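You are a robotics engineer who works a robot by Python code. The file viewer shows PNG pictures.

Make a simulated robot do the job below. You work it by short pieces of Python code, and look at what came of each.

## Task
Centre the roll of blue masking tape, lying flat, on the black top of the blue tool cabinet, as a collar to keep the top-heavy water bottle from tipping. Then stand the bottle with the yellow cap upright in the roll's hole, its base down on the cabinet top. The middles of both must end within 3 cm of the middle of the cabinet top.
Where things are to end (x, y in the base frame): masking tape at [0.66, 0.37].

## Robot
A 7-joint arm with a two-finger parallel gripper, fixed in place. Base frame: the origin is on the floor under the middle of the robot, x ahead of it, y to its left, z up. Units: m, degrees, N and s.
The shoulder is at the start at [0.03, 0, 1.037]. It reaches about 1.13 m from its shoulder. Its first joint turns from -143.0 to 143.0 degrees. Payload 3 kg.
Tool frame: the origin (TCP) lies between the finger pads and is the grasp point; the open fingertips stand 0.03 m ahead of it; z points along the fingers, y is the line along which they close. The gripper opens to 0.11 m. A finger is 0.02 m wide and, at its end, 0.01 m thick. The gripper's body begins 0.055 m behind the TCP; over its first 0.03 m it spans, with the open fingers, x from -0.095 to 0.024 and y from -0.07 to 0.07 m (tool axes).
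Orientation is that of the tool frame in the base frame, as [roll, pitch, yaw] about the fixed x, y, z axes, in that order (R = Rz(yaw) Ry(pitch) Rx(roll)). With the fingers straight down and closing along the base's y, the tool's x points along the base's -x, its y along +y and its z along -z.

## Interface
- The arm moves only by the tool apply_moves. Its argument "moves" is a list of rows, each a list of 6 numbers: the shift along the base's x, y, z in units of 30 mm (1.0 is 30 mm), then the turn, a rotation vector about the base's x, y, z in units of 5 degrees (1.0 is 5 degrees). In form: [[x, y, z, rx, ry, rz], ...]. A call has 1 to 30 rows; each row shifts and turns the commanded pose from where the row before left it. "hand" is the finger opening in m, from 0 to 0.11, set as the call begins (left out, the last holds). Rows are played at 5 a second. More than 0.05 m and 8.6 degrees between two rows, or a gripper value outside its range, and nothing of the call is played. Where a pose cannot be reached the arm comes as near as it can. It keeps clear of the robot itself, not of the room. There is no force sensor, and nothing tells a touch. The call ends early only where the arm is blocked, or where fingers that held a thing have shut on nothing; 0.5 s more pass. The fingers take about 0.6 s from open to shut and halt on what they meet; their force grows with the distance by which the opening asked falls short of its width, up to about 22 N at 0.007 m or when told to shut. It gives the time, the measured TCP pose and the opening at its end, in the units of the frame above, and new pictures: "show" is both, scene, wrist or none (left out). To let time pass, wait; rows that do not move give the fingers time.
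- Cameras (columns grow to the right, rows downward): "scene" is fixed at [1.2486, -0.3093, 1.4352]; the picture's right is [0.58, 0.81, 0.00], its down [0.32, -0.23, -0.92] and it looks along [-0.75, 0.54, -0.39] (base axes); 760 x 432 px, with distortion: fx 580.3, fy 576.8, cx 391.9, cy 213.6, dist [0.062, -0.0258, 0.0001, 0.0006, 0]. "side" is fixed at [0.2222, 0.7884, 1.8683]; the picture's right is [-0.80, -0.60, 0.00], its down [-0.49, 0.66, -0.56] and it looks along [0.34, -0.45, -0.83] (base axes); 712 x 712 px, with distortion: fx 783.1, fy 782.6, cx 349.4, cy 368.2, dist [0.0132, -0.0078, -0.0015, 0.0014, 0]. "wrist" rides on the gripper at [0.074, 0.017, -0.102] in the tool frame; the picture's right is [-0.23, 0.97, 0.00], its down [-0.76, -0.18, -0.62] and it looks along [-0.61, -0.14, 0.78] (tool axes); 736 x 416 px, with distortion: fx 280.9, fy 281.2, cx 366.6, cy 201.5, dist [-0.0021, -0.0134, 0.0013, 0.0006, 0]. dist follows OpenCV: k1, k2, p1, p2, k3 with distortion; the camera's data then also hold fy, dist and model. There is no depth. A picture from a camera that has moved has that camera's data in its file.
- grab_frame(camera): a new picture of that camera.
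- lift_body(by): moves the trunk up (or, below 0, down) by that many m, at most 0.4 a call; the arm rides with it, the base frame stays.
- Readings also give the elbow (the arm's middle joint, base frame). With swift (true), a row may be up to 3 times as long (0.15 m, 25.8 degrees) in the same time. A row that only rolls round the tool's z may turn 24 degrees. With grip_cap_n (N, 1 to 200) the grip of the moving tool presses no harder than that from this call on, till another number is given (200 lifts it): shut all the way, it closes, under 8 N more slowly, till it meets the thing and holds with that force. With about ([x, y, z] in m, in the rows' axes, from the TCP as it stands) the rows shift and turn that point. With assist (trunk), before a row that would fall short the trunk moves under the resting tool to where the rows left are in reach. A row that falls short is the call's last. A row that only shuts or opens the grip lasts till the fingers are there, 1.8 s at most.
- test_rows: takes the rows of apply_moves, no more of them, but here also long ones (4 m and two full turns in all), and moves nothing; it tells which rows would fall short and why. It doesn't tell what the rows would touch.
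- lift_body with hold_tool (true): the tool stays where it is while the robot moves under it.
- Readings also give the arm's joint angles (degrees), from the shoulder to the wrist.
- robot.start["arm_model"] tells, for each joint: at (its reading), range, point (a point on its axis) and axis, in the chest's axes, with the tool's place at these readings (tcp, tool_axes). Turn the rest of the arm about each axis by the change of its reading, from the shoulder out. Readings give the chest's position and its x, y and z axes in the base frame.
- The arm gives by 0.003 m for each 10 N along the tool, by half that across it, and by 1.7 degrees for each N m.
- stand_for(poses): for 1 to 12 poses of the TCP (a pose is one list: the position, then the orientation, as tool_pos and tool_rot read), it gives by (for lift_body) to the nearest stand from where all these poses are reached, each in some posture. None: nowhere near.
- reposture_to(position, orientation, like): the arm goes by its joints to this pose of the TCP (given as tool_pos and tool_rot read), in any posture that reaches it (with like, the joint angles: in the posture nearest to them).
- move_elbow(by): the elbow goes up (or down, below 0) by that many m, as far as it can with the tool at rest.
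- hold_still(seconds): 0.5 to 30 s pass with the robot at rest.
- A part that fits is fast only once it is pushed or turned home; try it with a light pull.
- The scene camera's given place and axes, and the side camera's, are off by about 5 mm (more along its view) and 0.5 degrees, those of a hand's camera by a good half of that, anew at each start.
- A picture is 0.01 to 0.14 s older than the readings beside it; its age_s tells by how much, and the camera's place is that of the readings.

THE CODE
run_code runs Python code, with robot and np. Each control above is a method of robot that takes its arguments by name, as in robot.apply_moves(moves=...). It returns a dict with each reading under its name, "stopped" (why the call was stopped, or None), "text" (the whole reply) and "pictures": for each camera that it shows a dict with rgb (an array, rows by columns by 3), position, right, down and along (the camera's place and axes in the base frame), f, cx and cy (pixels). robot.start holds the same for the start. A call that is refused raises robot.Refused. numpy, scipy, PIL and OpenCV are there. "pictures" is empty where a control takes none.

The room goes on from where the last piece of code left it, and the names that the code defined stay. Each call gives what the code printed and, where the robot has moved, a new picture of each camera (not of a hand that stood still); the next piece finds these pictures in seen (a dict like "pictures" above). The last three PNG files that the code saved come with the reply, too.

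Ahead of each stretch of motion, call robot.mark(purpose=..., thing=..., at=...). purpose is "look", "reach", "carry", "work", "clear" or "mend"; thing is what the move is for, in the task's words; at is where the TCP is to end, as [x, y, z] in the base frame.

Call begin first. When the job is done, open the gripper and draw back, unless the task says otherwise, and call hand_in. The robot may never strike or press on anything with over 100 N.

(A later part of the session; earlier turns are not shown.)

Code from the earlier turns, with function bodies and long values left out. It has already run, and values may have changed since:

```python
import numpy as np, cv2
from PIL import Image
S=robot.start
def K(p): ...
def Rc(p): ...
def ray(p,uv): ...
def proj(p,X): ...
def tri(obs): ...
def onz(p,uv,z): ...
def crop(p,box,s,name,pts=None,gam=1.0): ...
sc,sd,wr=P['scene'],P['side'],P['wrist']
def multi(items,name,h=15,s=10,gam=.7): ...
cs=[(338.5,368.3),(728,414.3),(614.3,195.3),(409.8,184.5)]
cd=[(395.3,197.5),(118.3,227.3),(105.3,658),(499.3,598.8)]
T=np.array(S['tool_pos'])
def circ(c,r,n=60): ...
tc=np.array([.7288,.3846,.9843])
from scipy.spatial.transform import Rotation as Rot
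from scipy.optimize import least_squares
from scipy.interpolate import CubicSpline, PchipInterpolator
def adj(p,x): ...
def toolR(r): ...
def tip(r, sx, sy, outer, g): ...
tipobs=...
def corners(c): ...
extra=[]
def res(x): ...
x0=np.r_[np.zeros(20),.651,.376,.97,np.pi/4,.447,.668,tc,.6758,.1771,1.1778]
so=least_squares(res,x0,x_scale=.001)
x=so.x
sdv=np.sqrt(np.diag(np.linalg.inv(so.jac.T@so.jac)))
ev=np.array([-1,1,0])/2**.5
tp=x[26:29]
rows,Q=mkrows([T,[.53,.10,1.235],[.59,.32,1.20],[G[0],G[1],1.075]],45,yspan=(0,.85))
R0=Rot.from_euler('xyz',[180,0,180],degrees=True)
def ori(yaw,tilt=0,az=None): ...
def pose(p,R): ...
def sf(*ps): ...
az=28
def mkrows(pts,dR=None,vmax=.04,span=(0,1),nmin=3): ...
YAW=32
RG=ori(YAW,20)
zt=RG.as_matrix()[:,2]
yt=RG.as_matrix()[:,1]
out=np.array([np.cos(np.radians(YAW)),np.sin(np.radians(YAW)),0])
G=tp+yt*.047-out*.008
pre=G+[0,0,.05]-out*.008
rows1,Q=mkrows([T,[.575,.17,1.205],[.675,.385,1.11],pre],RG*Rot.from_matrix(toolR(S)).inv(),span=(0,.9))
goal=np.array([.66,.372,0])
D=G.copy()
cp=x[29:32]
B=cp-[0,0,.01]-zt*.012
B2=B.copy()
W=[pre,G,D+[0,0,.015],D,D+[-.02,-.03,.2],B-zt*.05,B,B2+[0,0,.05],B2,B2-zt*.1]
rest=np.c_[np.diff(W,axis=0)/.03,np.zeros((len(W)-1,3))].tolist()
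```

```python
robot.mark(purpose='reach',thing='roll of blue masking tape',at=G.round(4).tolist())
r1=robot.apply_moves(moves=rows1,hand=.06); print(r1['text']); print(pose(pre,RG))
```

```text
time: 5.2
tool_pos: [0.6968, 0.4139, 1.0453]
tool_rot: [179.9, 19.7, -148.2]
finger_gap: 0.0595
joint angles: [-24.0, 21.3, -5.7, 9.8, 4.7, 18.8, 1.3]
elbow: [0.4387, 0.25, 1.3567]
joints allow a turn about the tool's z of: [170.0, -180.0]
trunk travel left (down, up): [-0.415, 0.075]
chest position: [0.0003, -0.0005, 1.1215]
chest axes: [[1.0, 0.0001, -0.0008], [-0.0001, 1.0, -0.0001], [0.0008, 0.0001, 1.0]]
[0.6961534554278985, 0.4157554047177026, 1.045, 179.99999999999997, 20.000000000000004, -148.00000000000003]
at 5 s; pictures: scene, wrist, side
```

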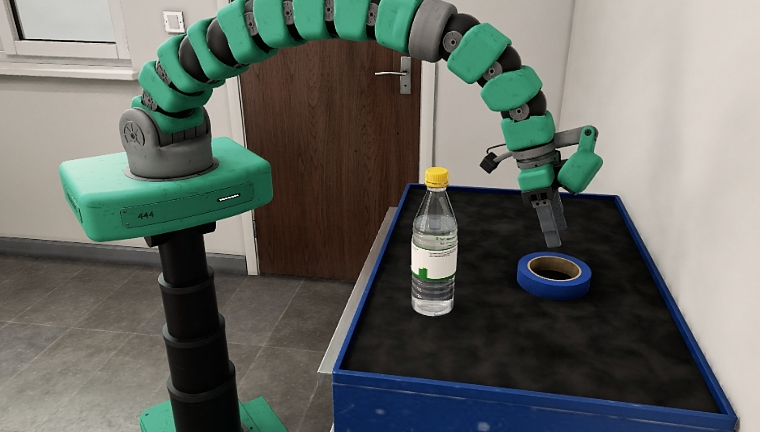

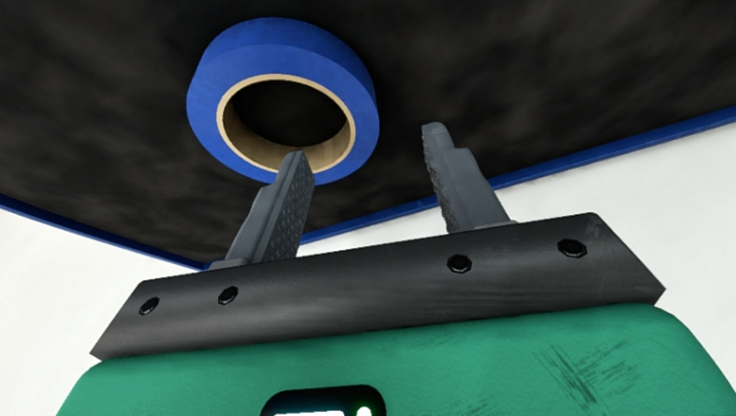

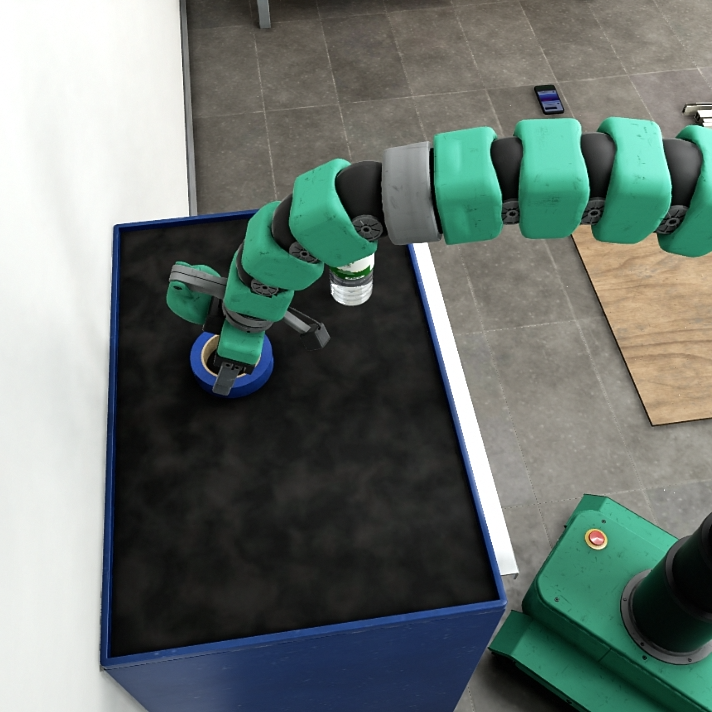

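```python
P1=dict(seen)
def cams(Pp,x): return {k:adj(Pp[k],x[i*6:i*6+6]) for i,k in enumerate(['scene','side','wrist']) if k in Pp}
def tips(r,g): return np.array([tip(r,a,b,o,g) for a in(-1,1) for b in(-1,1) for o in (0,1)])
def tapepts(c,n=50): return np.vstack([circ(c,.0378,n),circ(c,.056,n),circ(c-[0,0,.024],.056,n),circ(c-[0,0,.024],.0378,n)])
c1=cams(P1,x); pts=np.vstack([tapepts(tp),tips(r1,x[18:20])])
crop(P1['scene'],(505,190,605,310),8,'a.png',proj(c1['scene'],pts),gam=0.7)
crop(P1['side'],(175,320,290,410),9,'b.png',proj(c1['side'],pts),gam=0.7)
crop(P1['wrist'],(170,0,480,220),4,'c.png',proj(c1['wrist'],pts),gam=0.7)
print(proj(c1['scene'],pts[-8:]),proj(c1['side'],pts[-8:]),proj(c1['wrist'],pts[-8:]))
```

```text
[[559.2496 242.8125]
 [558.3755 245.4017]
 [564.2492 228.0282]
 [565.023  225.7439]
 [546.6745 244.5134]
 [545.6965 247.0908]
 [552.2709 229.788 ]
 [553.1374 227.5114]] [[222.8924 345.6506]
 [224.1979 339.6332]
 [214.6377 383.6876]
 [213.2258 390.1916]
 [237.5317 349.5488]
 [238.7531 343.537 ]
 [229.8105 387.5442]
 [228.4901 394.04  ]] [[315.8622 183.1815]
 [299.3416 186.4451]
 [423.0424 162.0952]
 [441.8412 158.413 ]
 [303.0936 152.7374]
 [285.3577 156.5611]
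 [418.8179 127.9311]
 [439.2237 123.5845]]
at 5 s; pictures: a.png, b.png, c.png
```

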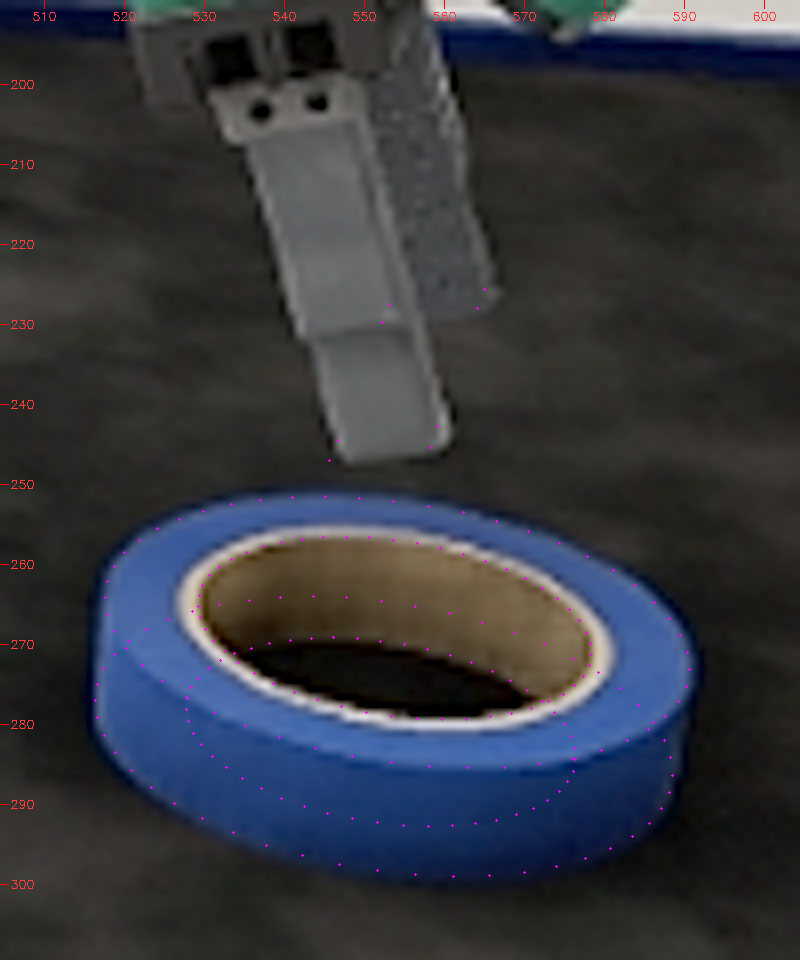

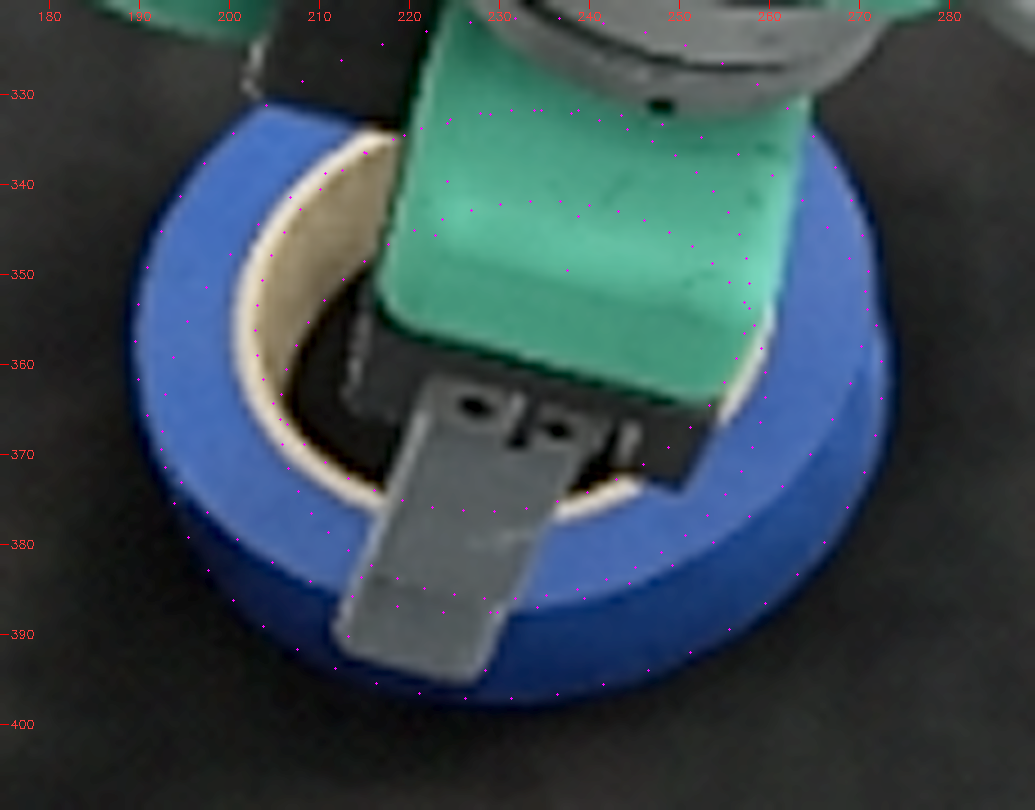

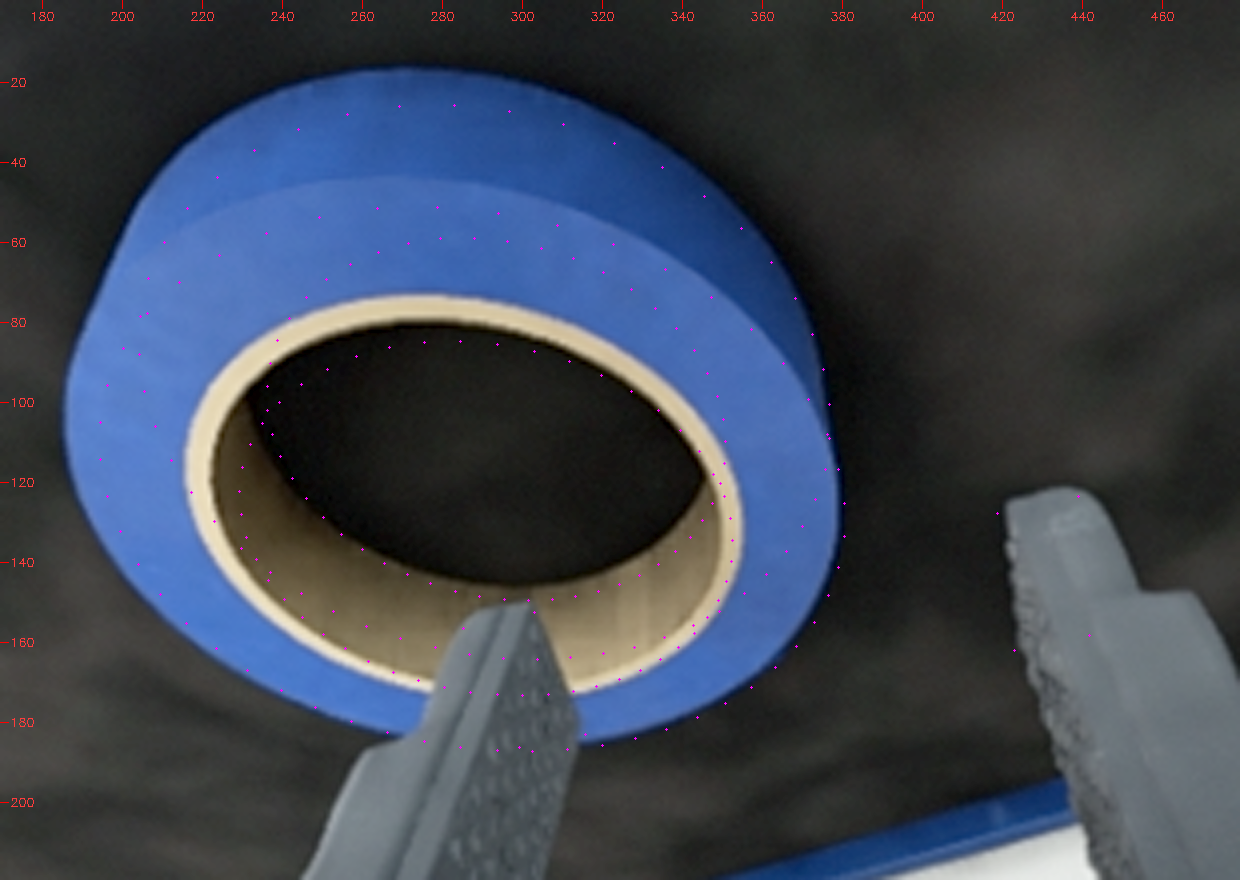

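```python
from scipy.ndimage import map_coordinates, gaussian_filter1d
def ring_edge(p,cam,c,rlo,rhi,n=60,thr=60):
    # outer edge of the cream core: red falls going outward, blue beyond
    im=p['rgb'].astype(float); o=[]
    rs=np.linspace(rlo,rhi,120)
    for t in np.linspace(0,2*np.pi,n,endpoint=False):
        uv=proj(cam,np.c_[c[0]+rs*np.cos(t),c[1]+rs*np.sin(t),np.full(len(rs),c[2])])
        s=np.array([map_coordinates(im[...,k],[uv[:,1],uv[:,0]],order=1) for k in range(3)])
        g=gaussian_filter1d(s[0],3,order=1); 
        ok=np.zeros(len(rs),bool); ok[:-20]=(s[2]-s[0])[20:]>50
        if not ok.any(): continue
        i=np.argmin(np.where(ok,g,0))
        if 10<i<100 and s[0,max(0,i-14):i].max()-s[0,i+18]>thr: o.append(uv[i])
    return np.array(o)
def onzN(cam,uv,z):
    n=cv2.undistortPoints(np.array(uv,float)[:,None],K(cam),np.array(cam['dist'],float))[:,0]
    d=np.c_[n,np.ones(len(n))]@Rc(cam); o=cam['position']; return o+d*((z-o[2])/d[:,2])[:,None]
ew=ring_edge(P1['wrist'],c1['wrist'],tp,.03,.054); ea=ring_edge(sc,c1['scene'],tp,.03,.054); eb=ring_edge(sd,c1['side'],tp,.03,.054)
print(len(ew),len(ea),len(eb))
ow=[(185.5,102),(200,63),(230,47),(268,43.3),(320,56),(360,86),(379,126),(370,156),(340,178),(260,180.5),(220,161),(195,135)]
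oa=[(517.5,264),(591,272),(546,251),(562,285.6)]; ob=[(189.6,357),(271.3,351),(234,321),(227,387.7)]
tipobs+=[(r1,'scene',sc,1,-1,1,(547,247.8)),(r1,'scene',sc,-1,-1,1,(560,246.2)),(r1,'scene',sc,-1,1,0,(565.7,228.5)),(r1,'side',sd,-1,1,1,(211.5,391.3)),(r1,'side',sd,1,1,1,(227.3,395.5)),
 (r1,'wrist',P1['wrist'],1,-1,0,(301.5,149.5)),(r1,'wrist',P1['wrist'],1,1,0,(421,124.5))]
def ex1(x,cam):
    t=x[26:29]; r=[]
    for p,k,e,o,s in((P1['wrist'],'wrist',ew,ow,.0005),(sc,'scene',ea,oa,.002),(sd,'side',eb,ob,.001)):
        c=adj(p,cam[k])
        r+=list((np.linalg.norm(onzN(c,e,t[2])[:,:2]-t[:2],axis=1)-x[32])/s)
        r+=list((np.linalg.norm(onzN(c,o,t[2])[:,:2]-t[:2],axis=1)-x[33])/.0006)
    return r
extra=[ex1]
so=least_squares(res,np.r_[x[:32],.041,.056],x_scale=.001,loss='soft_l1'); x=so.x
print(so.cost);print(x[:18].reshape(3,6));print(x[18:])
tp=x[26:29];cp=x[29:32]
c1=cams(P1,x); pts=np.vstack([tapepts(tp),tips(r1,x[18:20])])
crop(P1['scene'],(505,190,605,310),8,'a.png',proj(c1['scene'],pts),gam=0.7)
crop(P1['wrist'],(170,0,480,220),4,'c.png',proj(c1['wrist'],pts),gam=0.7)
```

```text
54 60 60
28.107560056063193
[[ 0.0007 -0.0006  0.0042  0.006  -0.0032  0.0028]
 [ 0.      0.0015  0.0113 -0.0033  0.0031 -0.0054]
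 [ 0.0023  0.0004  0.0058  0.001  -0.0009  0.0028]]
[ 0.0004 -0.0005  0.6563  0.3745  0.968   0.7851  0.4439  0.6639  0.7335  0.3821  0.9837  0.6792  0.1769  1.1745  0.0413  0.0563]
at 5 s; pictures: a.png, c.png
```

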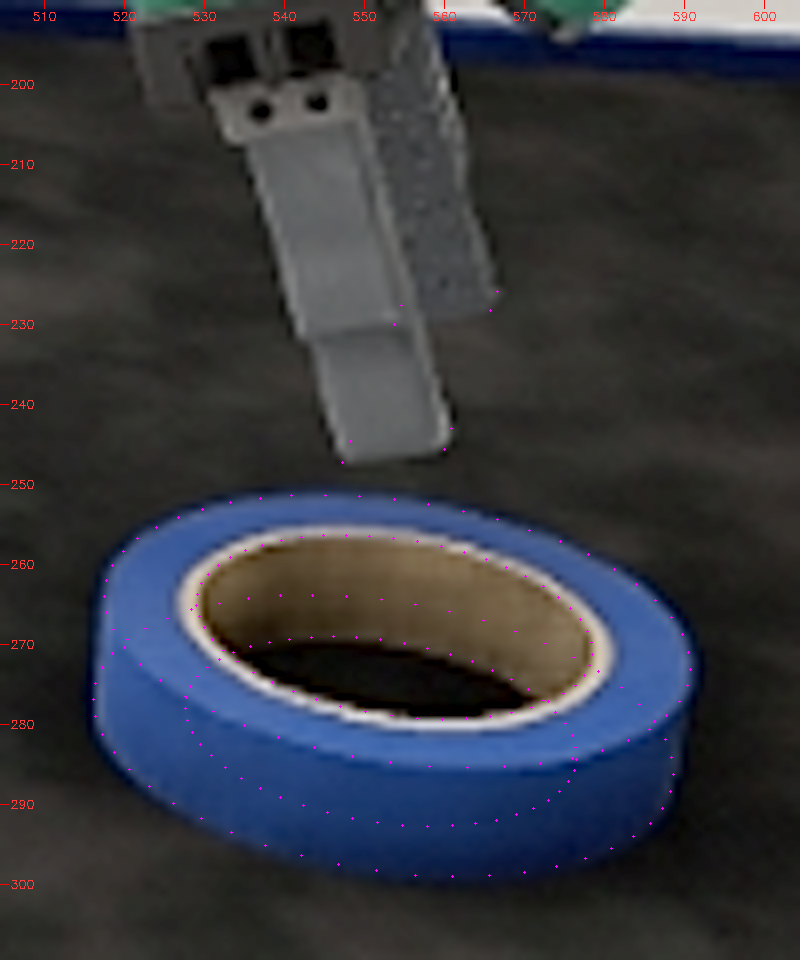

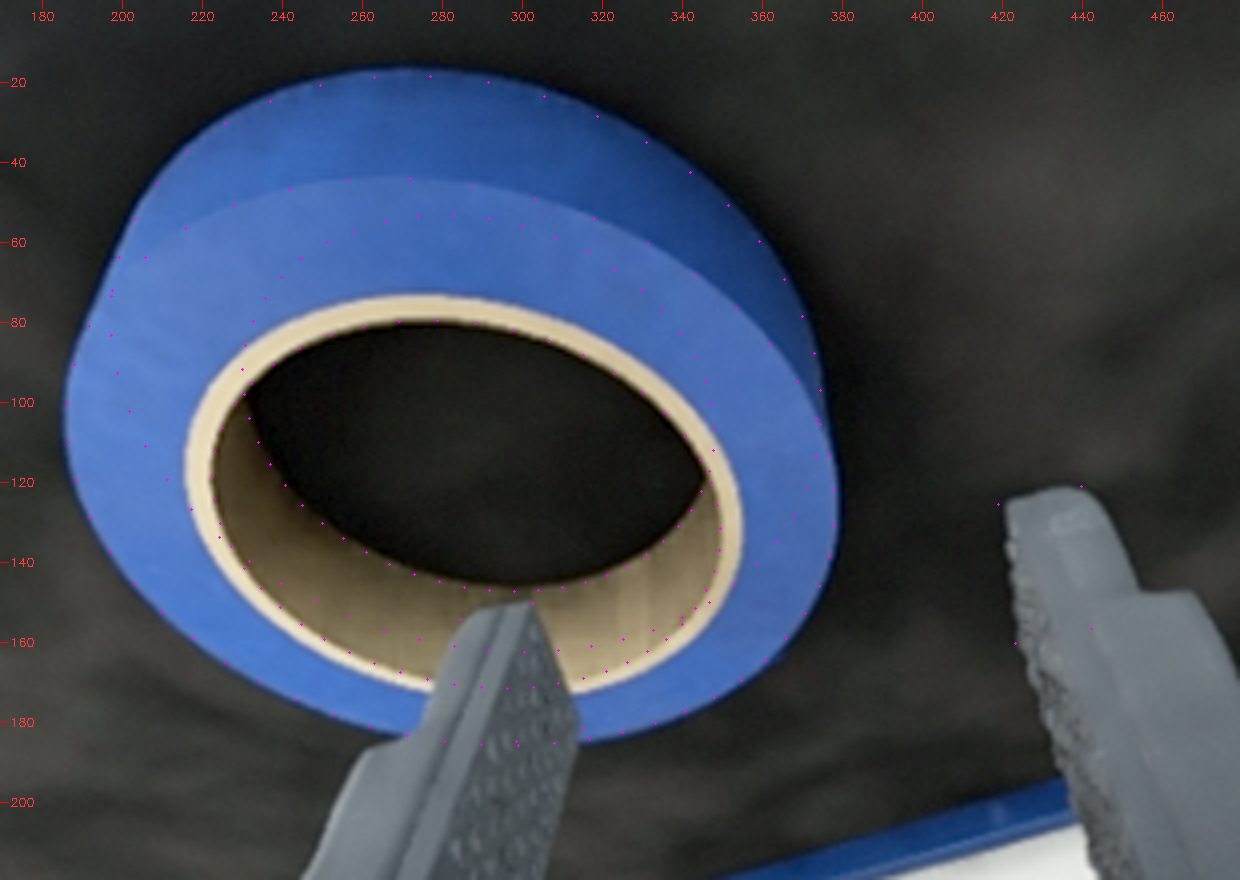

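```python
G=tp+yt*.0465-out*.007; G[2]=.9945
rows,Q=mkrows([r1['tool_pos'],G],vmax=.018)
r2=robot.apply_moves(moves=rows); print(r2['text'],G)
if r2['stopped'] is None and np.linalg.norm(np.array(r2['tool_pos'])-G)<.004:
    r3=robot.apply_moves(moves=[[0]*6],hand=0.0); print(r3['text'])
```

```text
time: 6.5
tool_pos: [0.7012, 0.4199, 0.9961]
tool_rot: [179.9, 19.7, -147.9]
finger_gap: 0.0595
joint angles: [-23.8, 23.0, -6.0, 9.6, 4.0, 17.5, 1.7]
elbow: [0.453, 0.2558, 1.3207]
joints allow a turn about the tool's z of: [180.0, -180.0]
trunk travel left (down, up): [-0.415, 0.075]
chest position: [0.0002, -0.0006, 1.1215]
chest axes: [[1.0, 0.0001, -0.0006], [-0.0001, 1.0, 0.0], [0.0006, 0.0, 1.0]] [0.7029 0.4178 0.9945]
time: 7.3
tool_pos: [0.7015, 0.4199, 0.9965]
tool_rot: [179.7, 19.8, -147.9]
finger_gap: 0.0178
joint angles: [-23.8, 23.0, -6.0, 9.5, 4.1, 17.6, 1.6]
elbow: [0.4524, 0.2553, 1.3203]
joints allow a turn about the tool's z of: [180.0, -180.0]
trunk travel left (down, up): [-0.415, 0.075]
chest position: [0.0002, -0.0005, 1.1215]
chest axes: [[1.0, 0.0001, -0.0006], [-0.0001, 1.0, -0.0001], [0.0006, 0.0001, 1.0]]
at 7 s; pictures: scene, wrist, side
```

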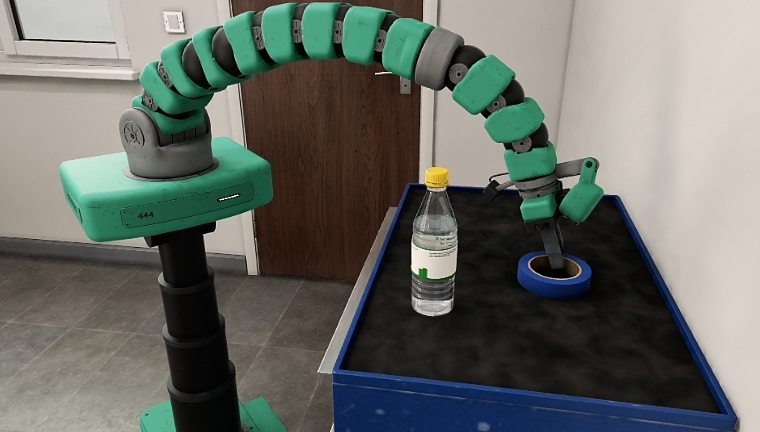

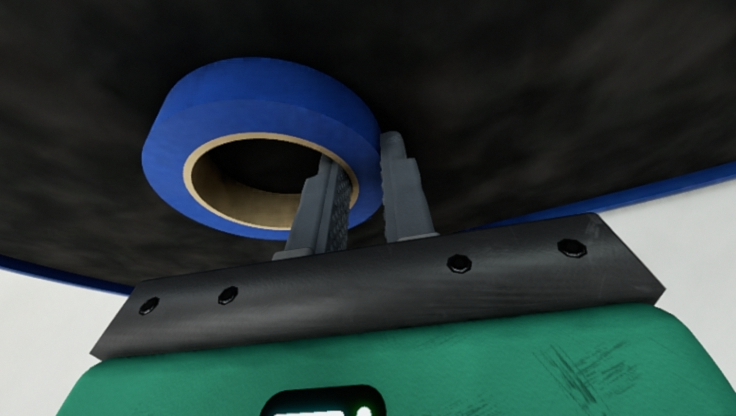

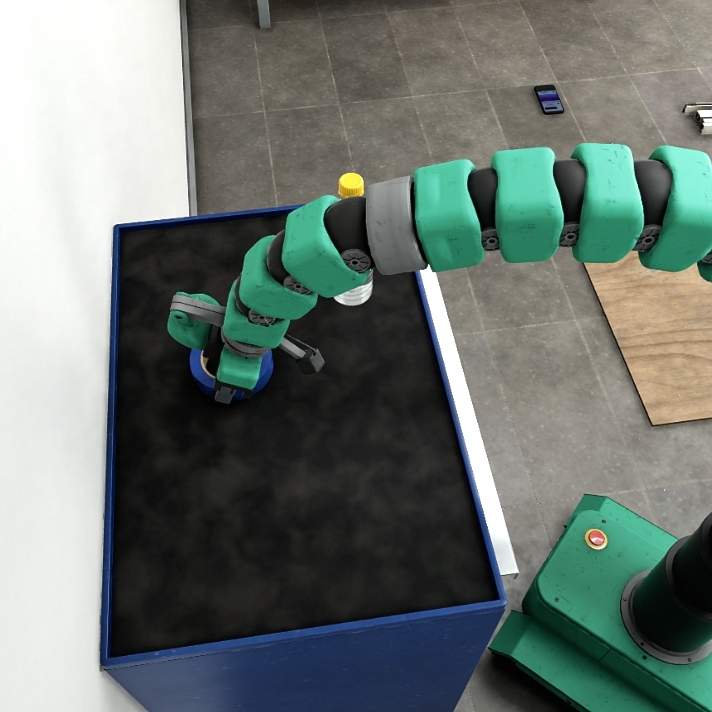

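```python
goal=np.array([.659,.371,0]); p0=np.array(r3['tool_pos']); dl=np.r_[goal[:2]-tp[:2],0]
D=p0+dl+[0,0,-.0005]
robot.mark(purpose='carry',thing='roll of blue masking tape',at=D.round(4).tolist())
rows,Q=mkrows([p0,p0+dl*.1+[0,0,.016],p0+dl*.5+[0,0,.025],p0+dl*.92+[0,0,.015],D],vmax=.016)
r4=robot.apply_moves(moves=rows); print(r4['text'],D)
```

```text
time: 9.3
tool_pos: [0.628, 0.4062, 0.9965]
tool_rot: [179.8, 19.8, -147.9]
finger_gap: 0.0174
joint angles: [-26.7, 18.6, -6.7, 16.7, 8.8, 12.4, 0.8]
elbow: [0.403, 0.2626, 1.3643]
joints allow a turn about the tool's z of: [170.0, -170.0]
trunk travel left (down, up): [-0.415, 0.075]
chest position: [0.0002, -0.0005, 1.1215]
chest axes: [[1.0, 0.0, -0.0006], [0.0, 1.0, -0.0001], [0.0006, 0.0001, 1.0]] [0.627  0.4088 0.996 ]
at 9 s; pictures: scene, wrist, side
```

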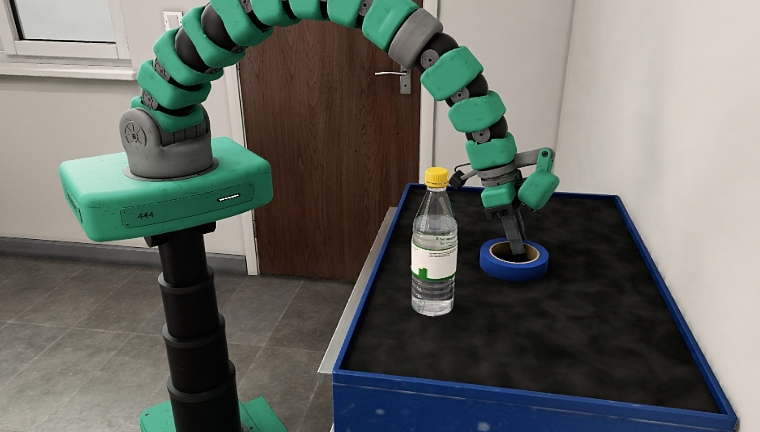

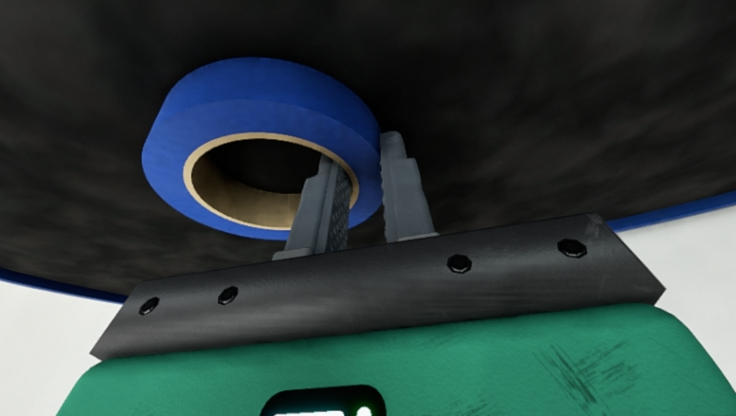

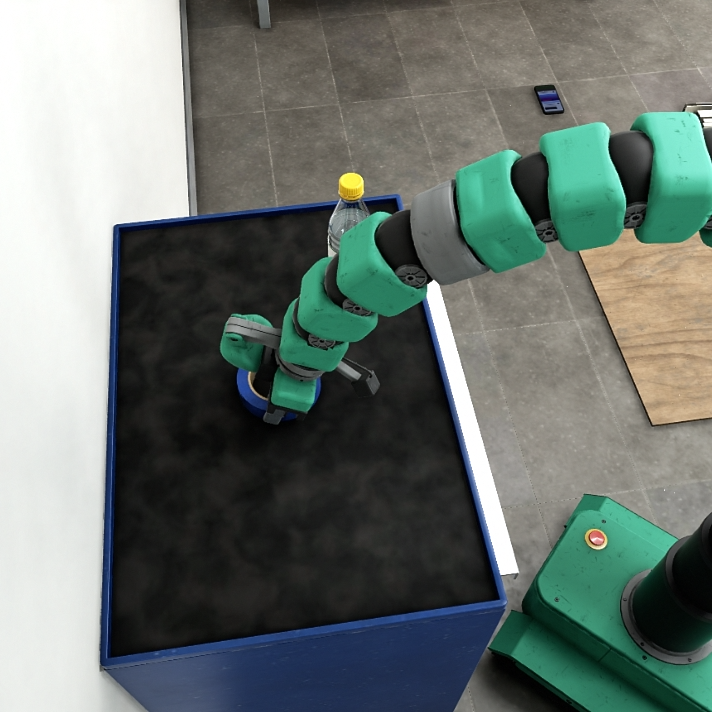

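```python
p0=np.array(r4['tool_pos'])
B=cp-[0,0,.01]-zt*.012; preB=B-zt*.05
rows,Q=mkrows([p0,[.626,.402,1.05],[.632,.325,1.19],[.645,.24,1.237],preB],vmax=.038)
t=robot.test_rows(moves=rows)['text']; print(t); print(Q)
if 'every row' in t:
    robot.mark(purpose='clear',thing='roll of blue masking tape',at=p0.round(4).tolist())
    r5=robot.apply_moves(moves=[[0]*6],hand=.065,show='wrist'); print(r5['finger_gap'])
    robot.mark(purpose='reach',thing='bottle with the yellow cap',at=B.round(4).tolist())
    r6=robot.apply_moves(moves=rows); print(r6['text'],preB)
```

```text
every row is in reach
[[0.628  0.4062 0.9965]
 [0.6275 0.406  1.0053]
 [0.6264 0.4044 1.0297]
 [0.6261 0.3995 1.0639]
 [0.6268 0.3878 1.0989]
 [0.628  0.3708 1.1317]
 [0.6297 0.35   1.1621]
 [0.632  0.3254 1.1896]
 [0.6355 0.2973 1.2133]
 [0.6405 0.2656 1.2314]
 [0.6469 0.23   1.2369]
 [0.654  0.1964 1.2331]
 [0.6593 0.1736 1.2262]
 [0.6613 0.1657 1.2227]]
0.0646
time: 13.1
tool_pos: [0.6615, 0.1641, 1.2229]
tool_rot: [179.7, 19.8, -147.9]
finger_gap: 0.0646
joint angles: [-16.1, 10.9, 3.5, 16.8, 1.6, 20.5, -21.4]
elbow: [0.3736, 0.0617, 1.5224]
joints allow a turn about the tool's z of: [200.0, -160.0]
trunk travel left (down, up): [-0.415, 0.075]
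chest position: [0.0001, -0.0005, 1.1215]
chest axes: [[1.0, 0.0, -0.0006], [0.0, 1.0, -0.0001], [0.0006, 0.0001, 1.0]] [0.6613 0.1657 1.2227]
at 13 s; pictures: scene, wrist, side
```

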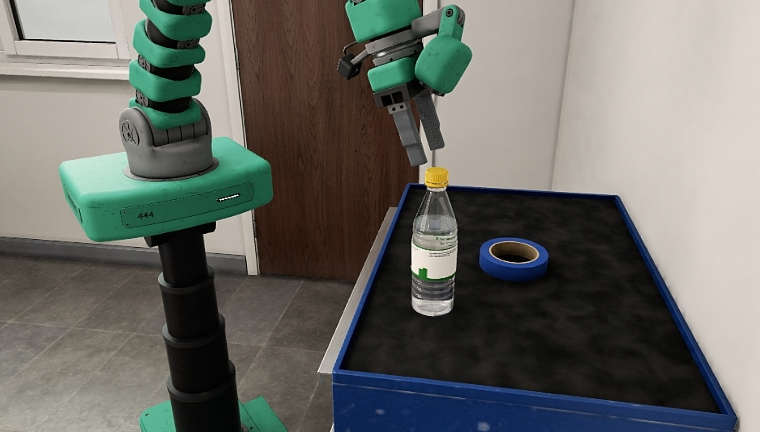

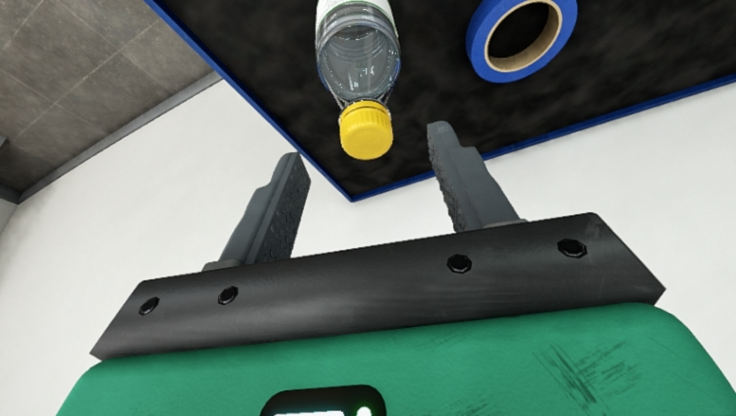

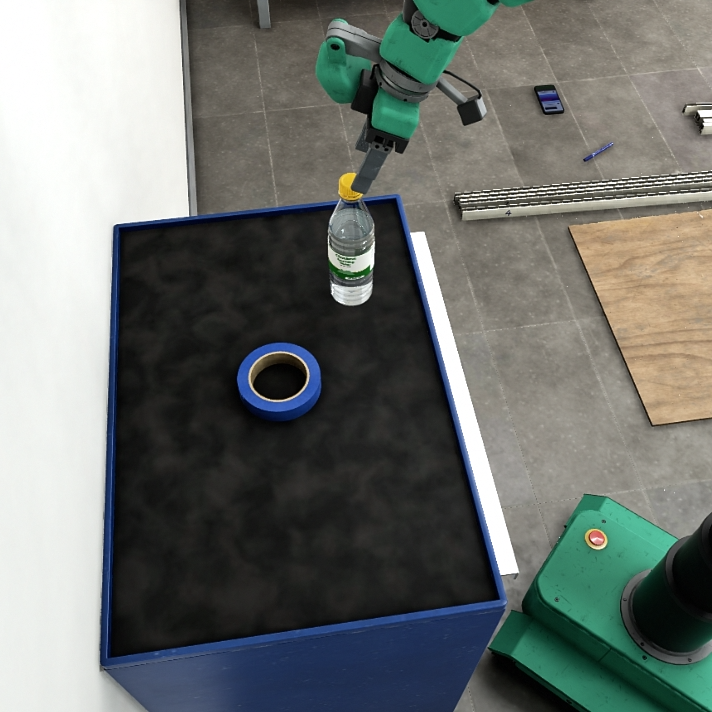

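```python
P2=dict(seen); c2=cams(P2,x)
def fit_ring(Pp,cc,g,keys=('scene','side','wrist')):
    o={}
    for k in keys:
        e=ring_edge(Pp[k],cc[k],g,.03,.054)
        if len(e)<8: print(k,'few');continue
        X=onzN(cc[k],e,g[2])
        s=least_squares(lambda a:np.linalg.norm(X[:,:2]-a[:2],axis=1)-a[2],[g[0],g[1],.041],loss='soft_l1',f_scale=.0005); o[k]=s.x; print(k,len(e),s.x)
    return o
fr=fit_ring(P2,c2,np.array([.66,.37,tp[2]]))
bp=np.vstack([circ([cp[0],cp[1],z],r,30) for z,r in[(1.09,.032),(cp[2],.0152),(cp[2]-.02,.0155)]]+[tips(r6,x[18:20])])
crop(P2['wrist'],(270,0,460,200),5,'a.png',proj(c2['wrist'],bp),gam=.8)
crop(P2['scene'],(385,110,475,230),8,'b.png',proj(c2['scene'],bp),gam=.7)
crop(P2['side'],(320,140,400,230),9,'c.png',proj(c2['side'],bp),gam=.7)
```

```text
scene 60 [0.6576 0.3711 0.0415]
side 60 [0.6572 0.3716 0.0412]
wrist 52 [0.6581 0.3725 0.0413]
at 13 s; pictures: a.png, b.png, c.png
```

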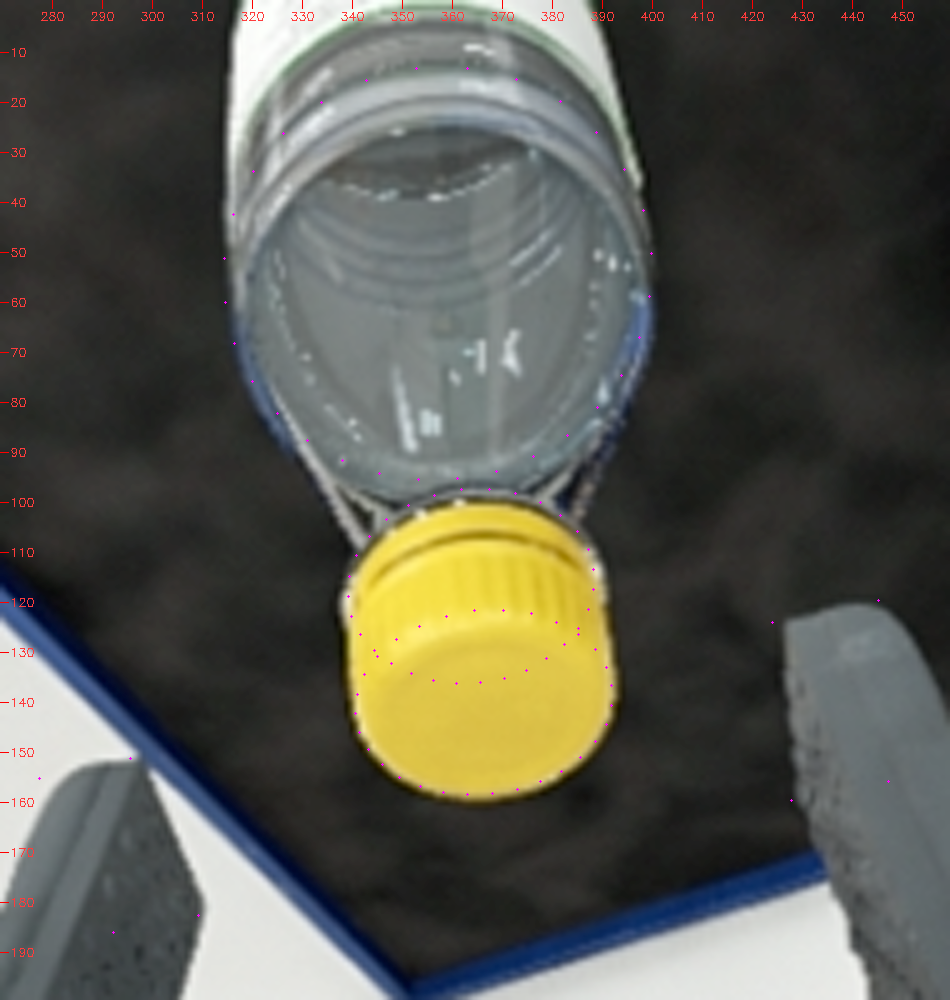

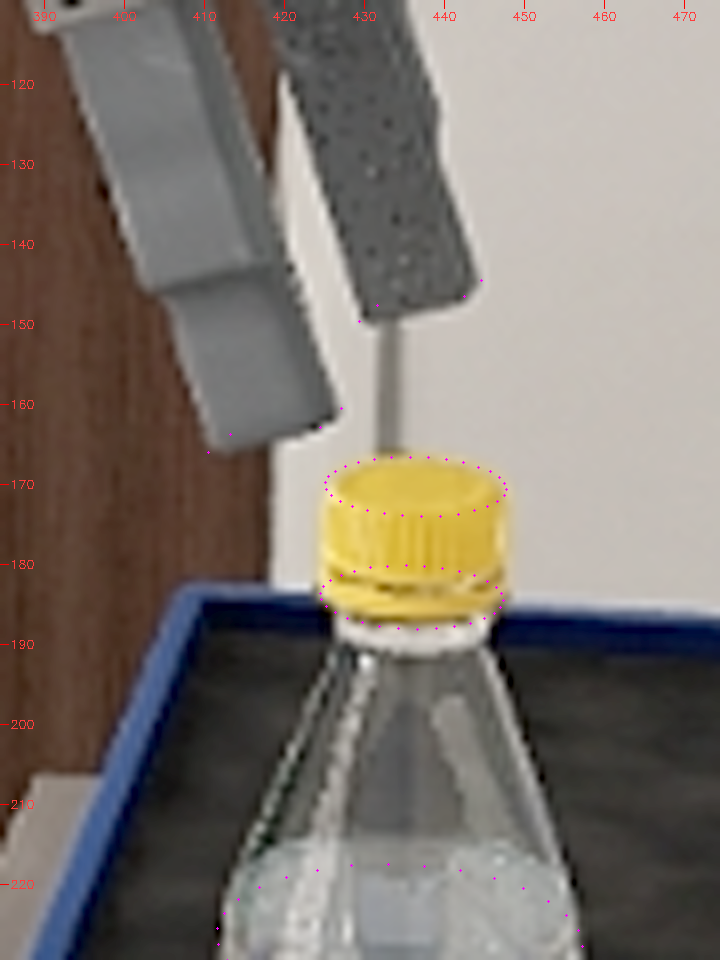

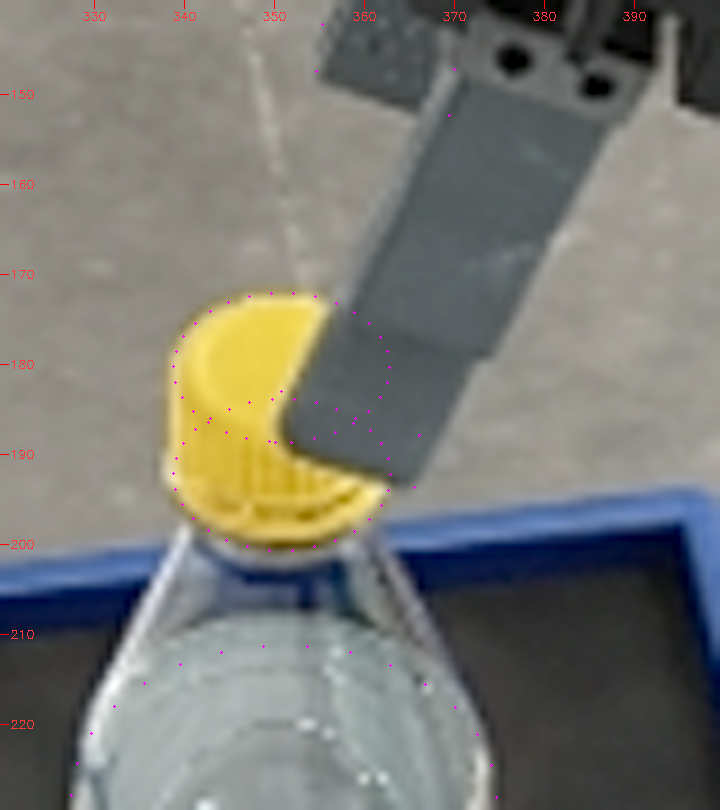

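```python
ring=np.array([.6576,.3716,tp[2]])
B=cp-[0,0,.01]-zt*.0125
rows,Q=mkrows([r6['tool_pos'],B],RG*Rot.from_matrix(toolR(r6)).inv(),vmax=.018)
r7=robot.apply_moves(moves=rows,show='both'); e=np.array(r7['tool_pos'])-B; print(r7['text'],B,e@RG.as_matrix())
if r7['stopped'] is None and np.linalg.norm(e)<.004 and abs(e@yt)<.003:
    r8=robot.apply_moves(moves=[[0]*6],hand=0.0); print(r8['text'])
```

```text
time: 14.3
tool_pos: [0.6749, 0.1792, 1.1738]
tool_rot: [-179.8, 19.9, -148.2]
finger_gap: 0.0646
joint angles: [-16.6, 12.2, 3.0, 17.4, 2.0, 18.2, -20.5]
elbow: [0.3941, 0.079, 1.4941]
joints allow a turn about the tool's z of: [200.0, -160.0]
trunk travel left (down, up): [-0.415, 0.075]
chest position: [-0.0, -0.0006, 1.1215]
chest axes: [[1.0, 0.0, -0.0004], [0.0, 1.0, 0.0], [0.0004, 0.0, 1.0]] [0.6756 0.1746 1.1762] [-0.0009  0.0043  0.0029]
at 14 s; pictures: scene, wrist, side
```

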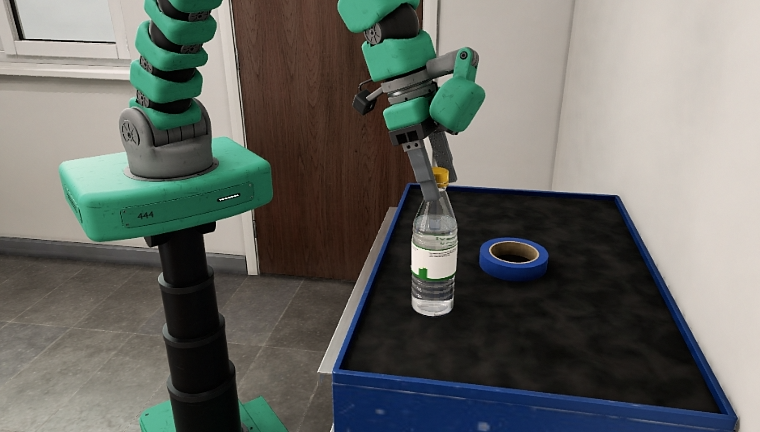

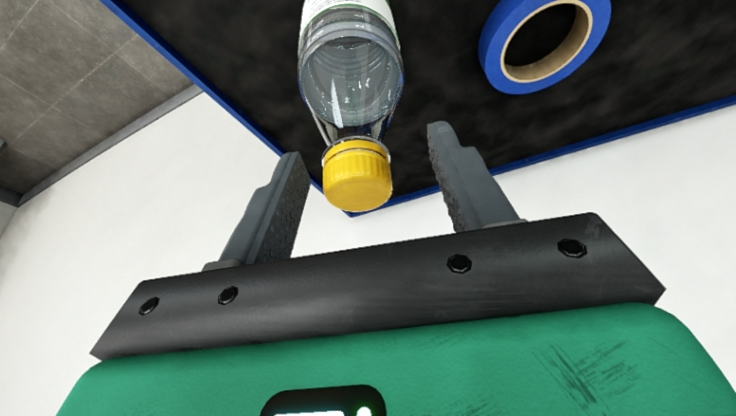

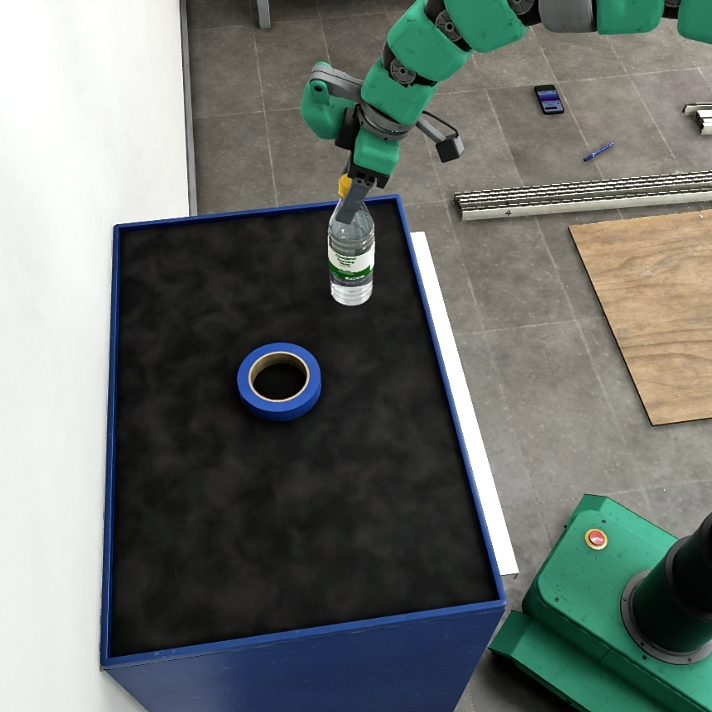

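```python
cmd=pre+(G-np.array(r1['tool_pos']))+(D-np.array(r3['tool_pos']))+(preB-np.array(r4['tool_pos']))+(B-np.array(r6['tool_pos'])); print(cmd)
tg=B-yt*.0007
r7=robot.apply_moves(moves=[list((tg-cmd)/.03)+[0,0,0]],hand=.048); cmd=tg.copy()
e=np.array(r7['tool_pos'])-B; print(r7['tool_pos'],e@RG.as_matrix())
if r7['stopped'] is None and np.linalg.norm(e)<.004 and abs(e@yt)<.003:
    r8=robot.apply_moves(moves=[[0]*6],hand=0.0); print(r8['text'])
```

```text
[0.6752 0.1786 1.1733]
[0.677, 0.1743, 1.1777] [-0.0014 -0.001  -0.001 ]
time: 16.2
tool_pos: [0.677, 0.174, 1.1782]
tool_rot: [-179.8, 20.2, -148.2]
finger_gap: 0.0308
joint angles: [-16.4, 12.1, 3.2, 17.4, 1.8, 18.3, -20.9]
elbow: [0.3908, 0.0752, 1.4948]
joints allow a turn about the tool's z of: [200.0, -160.0]
trunk travel left (down, up): [-0.415, 0.075]
chest position: [0.0002, -0.0007, 1.1215]
chest axes: [[1.0, 0.0, -0.0006], [0.0, 1.0, 0.0001], [0.0006, -0.0001, 1.0]]
at 16 s; pictures: scene, wrist, side
```

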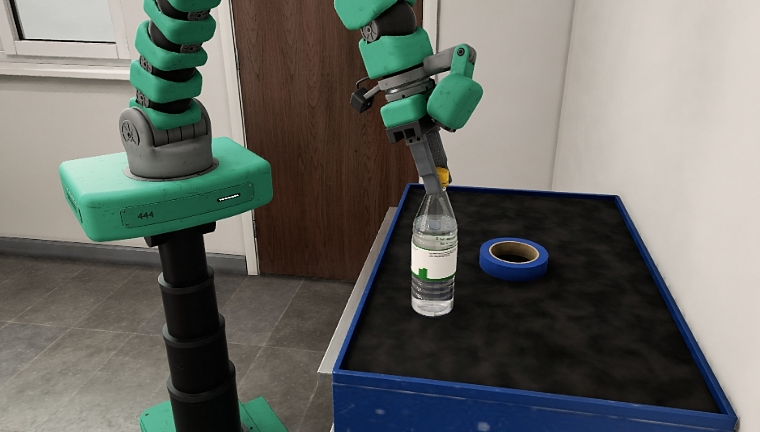

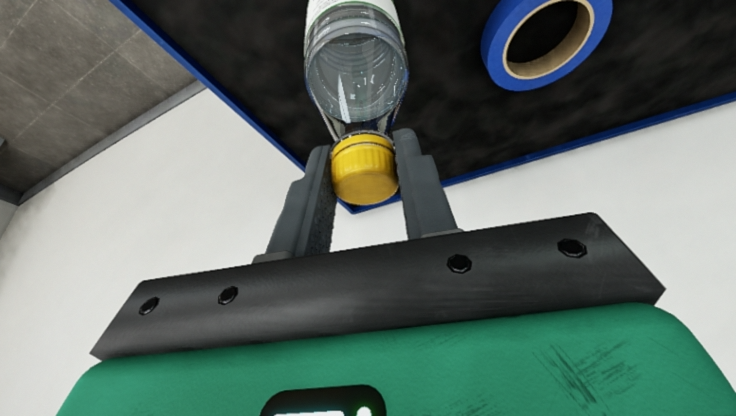

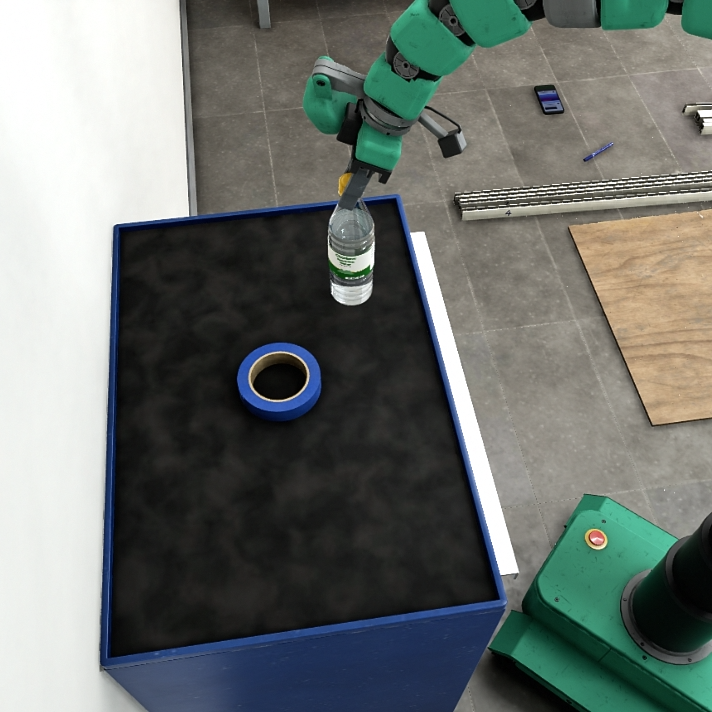

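```python
P3=dict(seen)
dl=np.r_[ring[:2]-cp[:2],0]; E=cmd+dl; H=E+[0,0,.042]
rows,Q=mkrows([cmd,cmd+dl*.03+[0,0,.025],cmd+dl*.3+[0,0,.055],cmd+dl*.8+[0,0,.055],H],vmax=.022)
t=robot.test_rows(moves=rows)['text']; print(t,len(rows))
if 'every row' in t:
    robot.mark(purpose='carry',thing='bottle with the yellow cap',at=E.round(4).tolist())
    r9=robot.apply_moves(moves=rows); cmd=H.copy(); print(r9['text'],H)
```

```text
every row is in reach 13
time: 19.1
tool_pos: [0.656, 0.3668, 1.2216]
tool_rot: [-179.9, 20.2, -148.2]
finger_gap: 0.0308
joint angles: [-23.5, 15.1, -4.6, 11.0, 7.0, 23.4, -1.8]
elbow: [0.3808, 0.2039, 1.4865]
joints allow a turn about the tool's z of: [170.0, -170.0]
trunk travel left (down, up): [-0.415, 0.075]
chest position: [0.0003, -0.0004, 1.1215]
chest axes: [[1.0, 0.0, -0.0008], [0.0, 1.0, -0.0002], [0.0008, 0.0002, 1.0]] [0.6543 0.3687 1.2182]
at 19 s; pictures: scene, wrist, side
```

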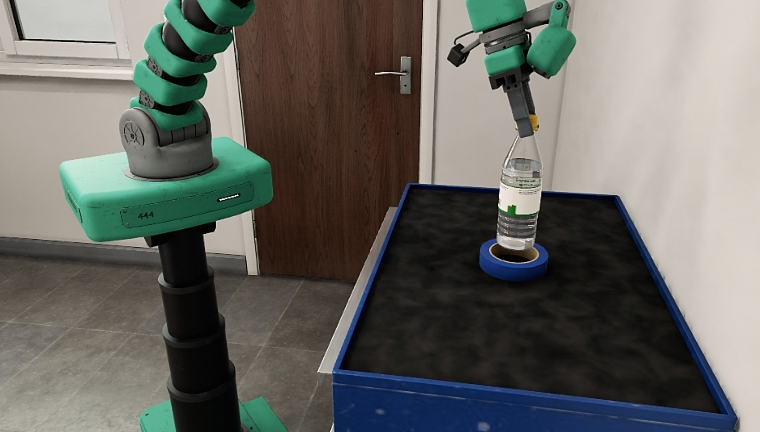

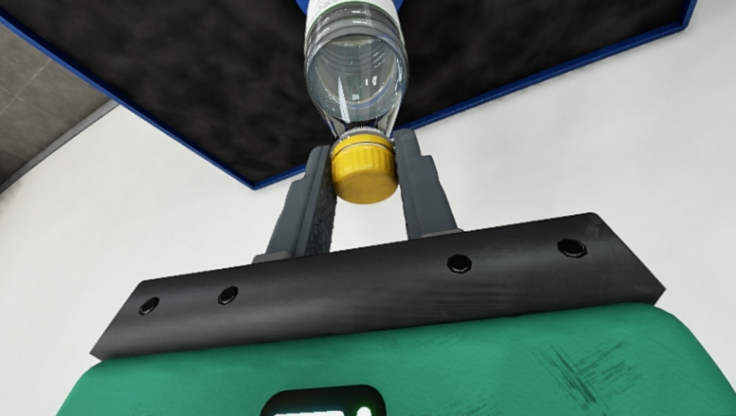

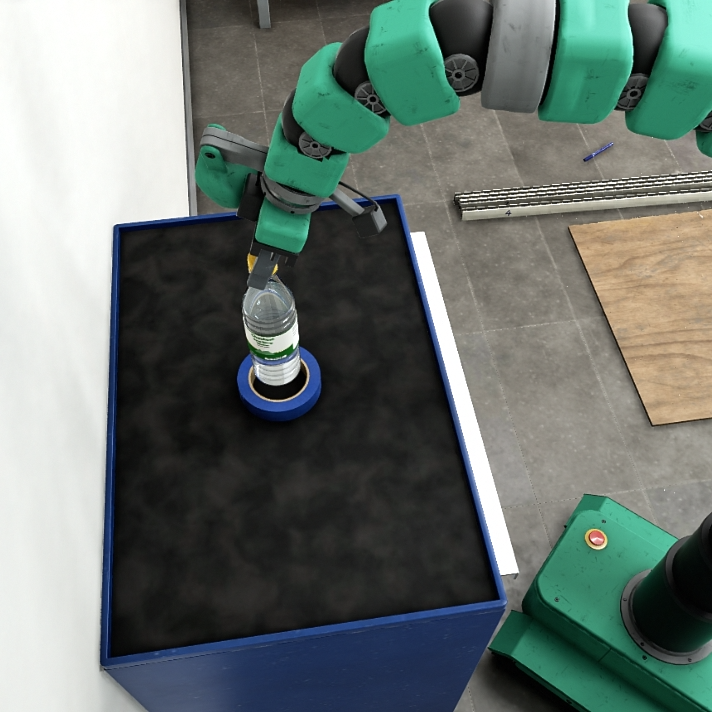

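```python
P4=dict(seen); c4=cams(P4,x)
def botpts(b): return np.vstack([circ(b+[0,0,h],r,40) for h,r in[(.006,.031),(.07,.0325)]])
b0=np.array([cp[0],cp[1],.959]); b1=np.array([ring[0],ring[1],.959+r9['tool_pos'][2]-r8['tool_pos'][2]-.0005])
def pair(k,name,h=45,s=7):
    ims=[]
    for Pp,b in((P2,b0),(P4,b1)):
        u,v=proj(c4[k],b+[0,0,.02])[0].round().astype(int)
        crop(Pp[k],(u-h,v-h,u+h,v+h),s,name,proj(c4[k],botpts(b)),gam=.9); ims.append(np.array(Image.open(name)))
    Image.fromarray(np.hstack(ims)).save(name)
pair('scene','a.png');pair('side','b.png')
```

```text
at 19 s; pictures: a.png, b.png
```

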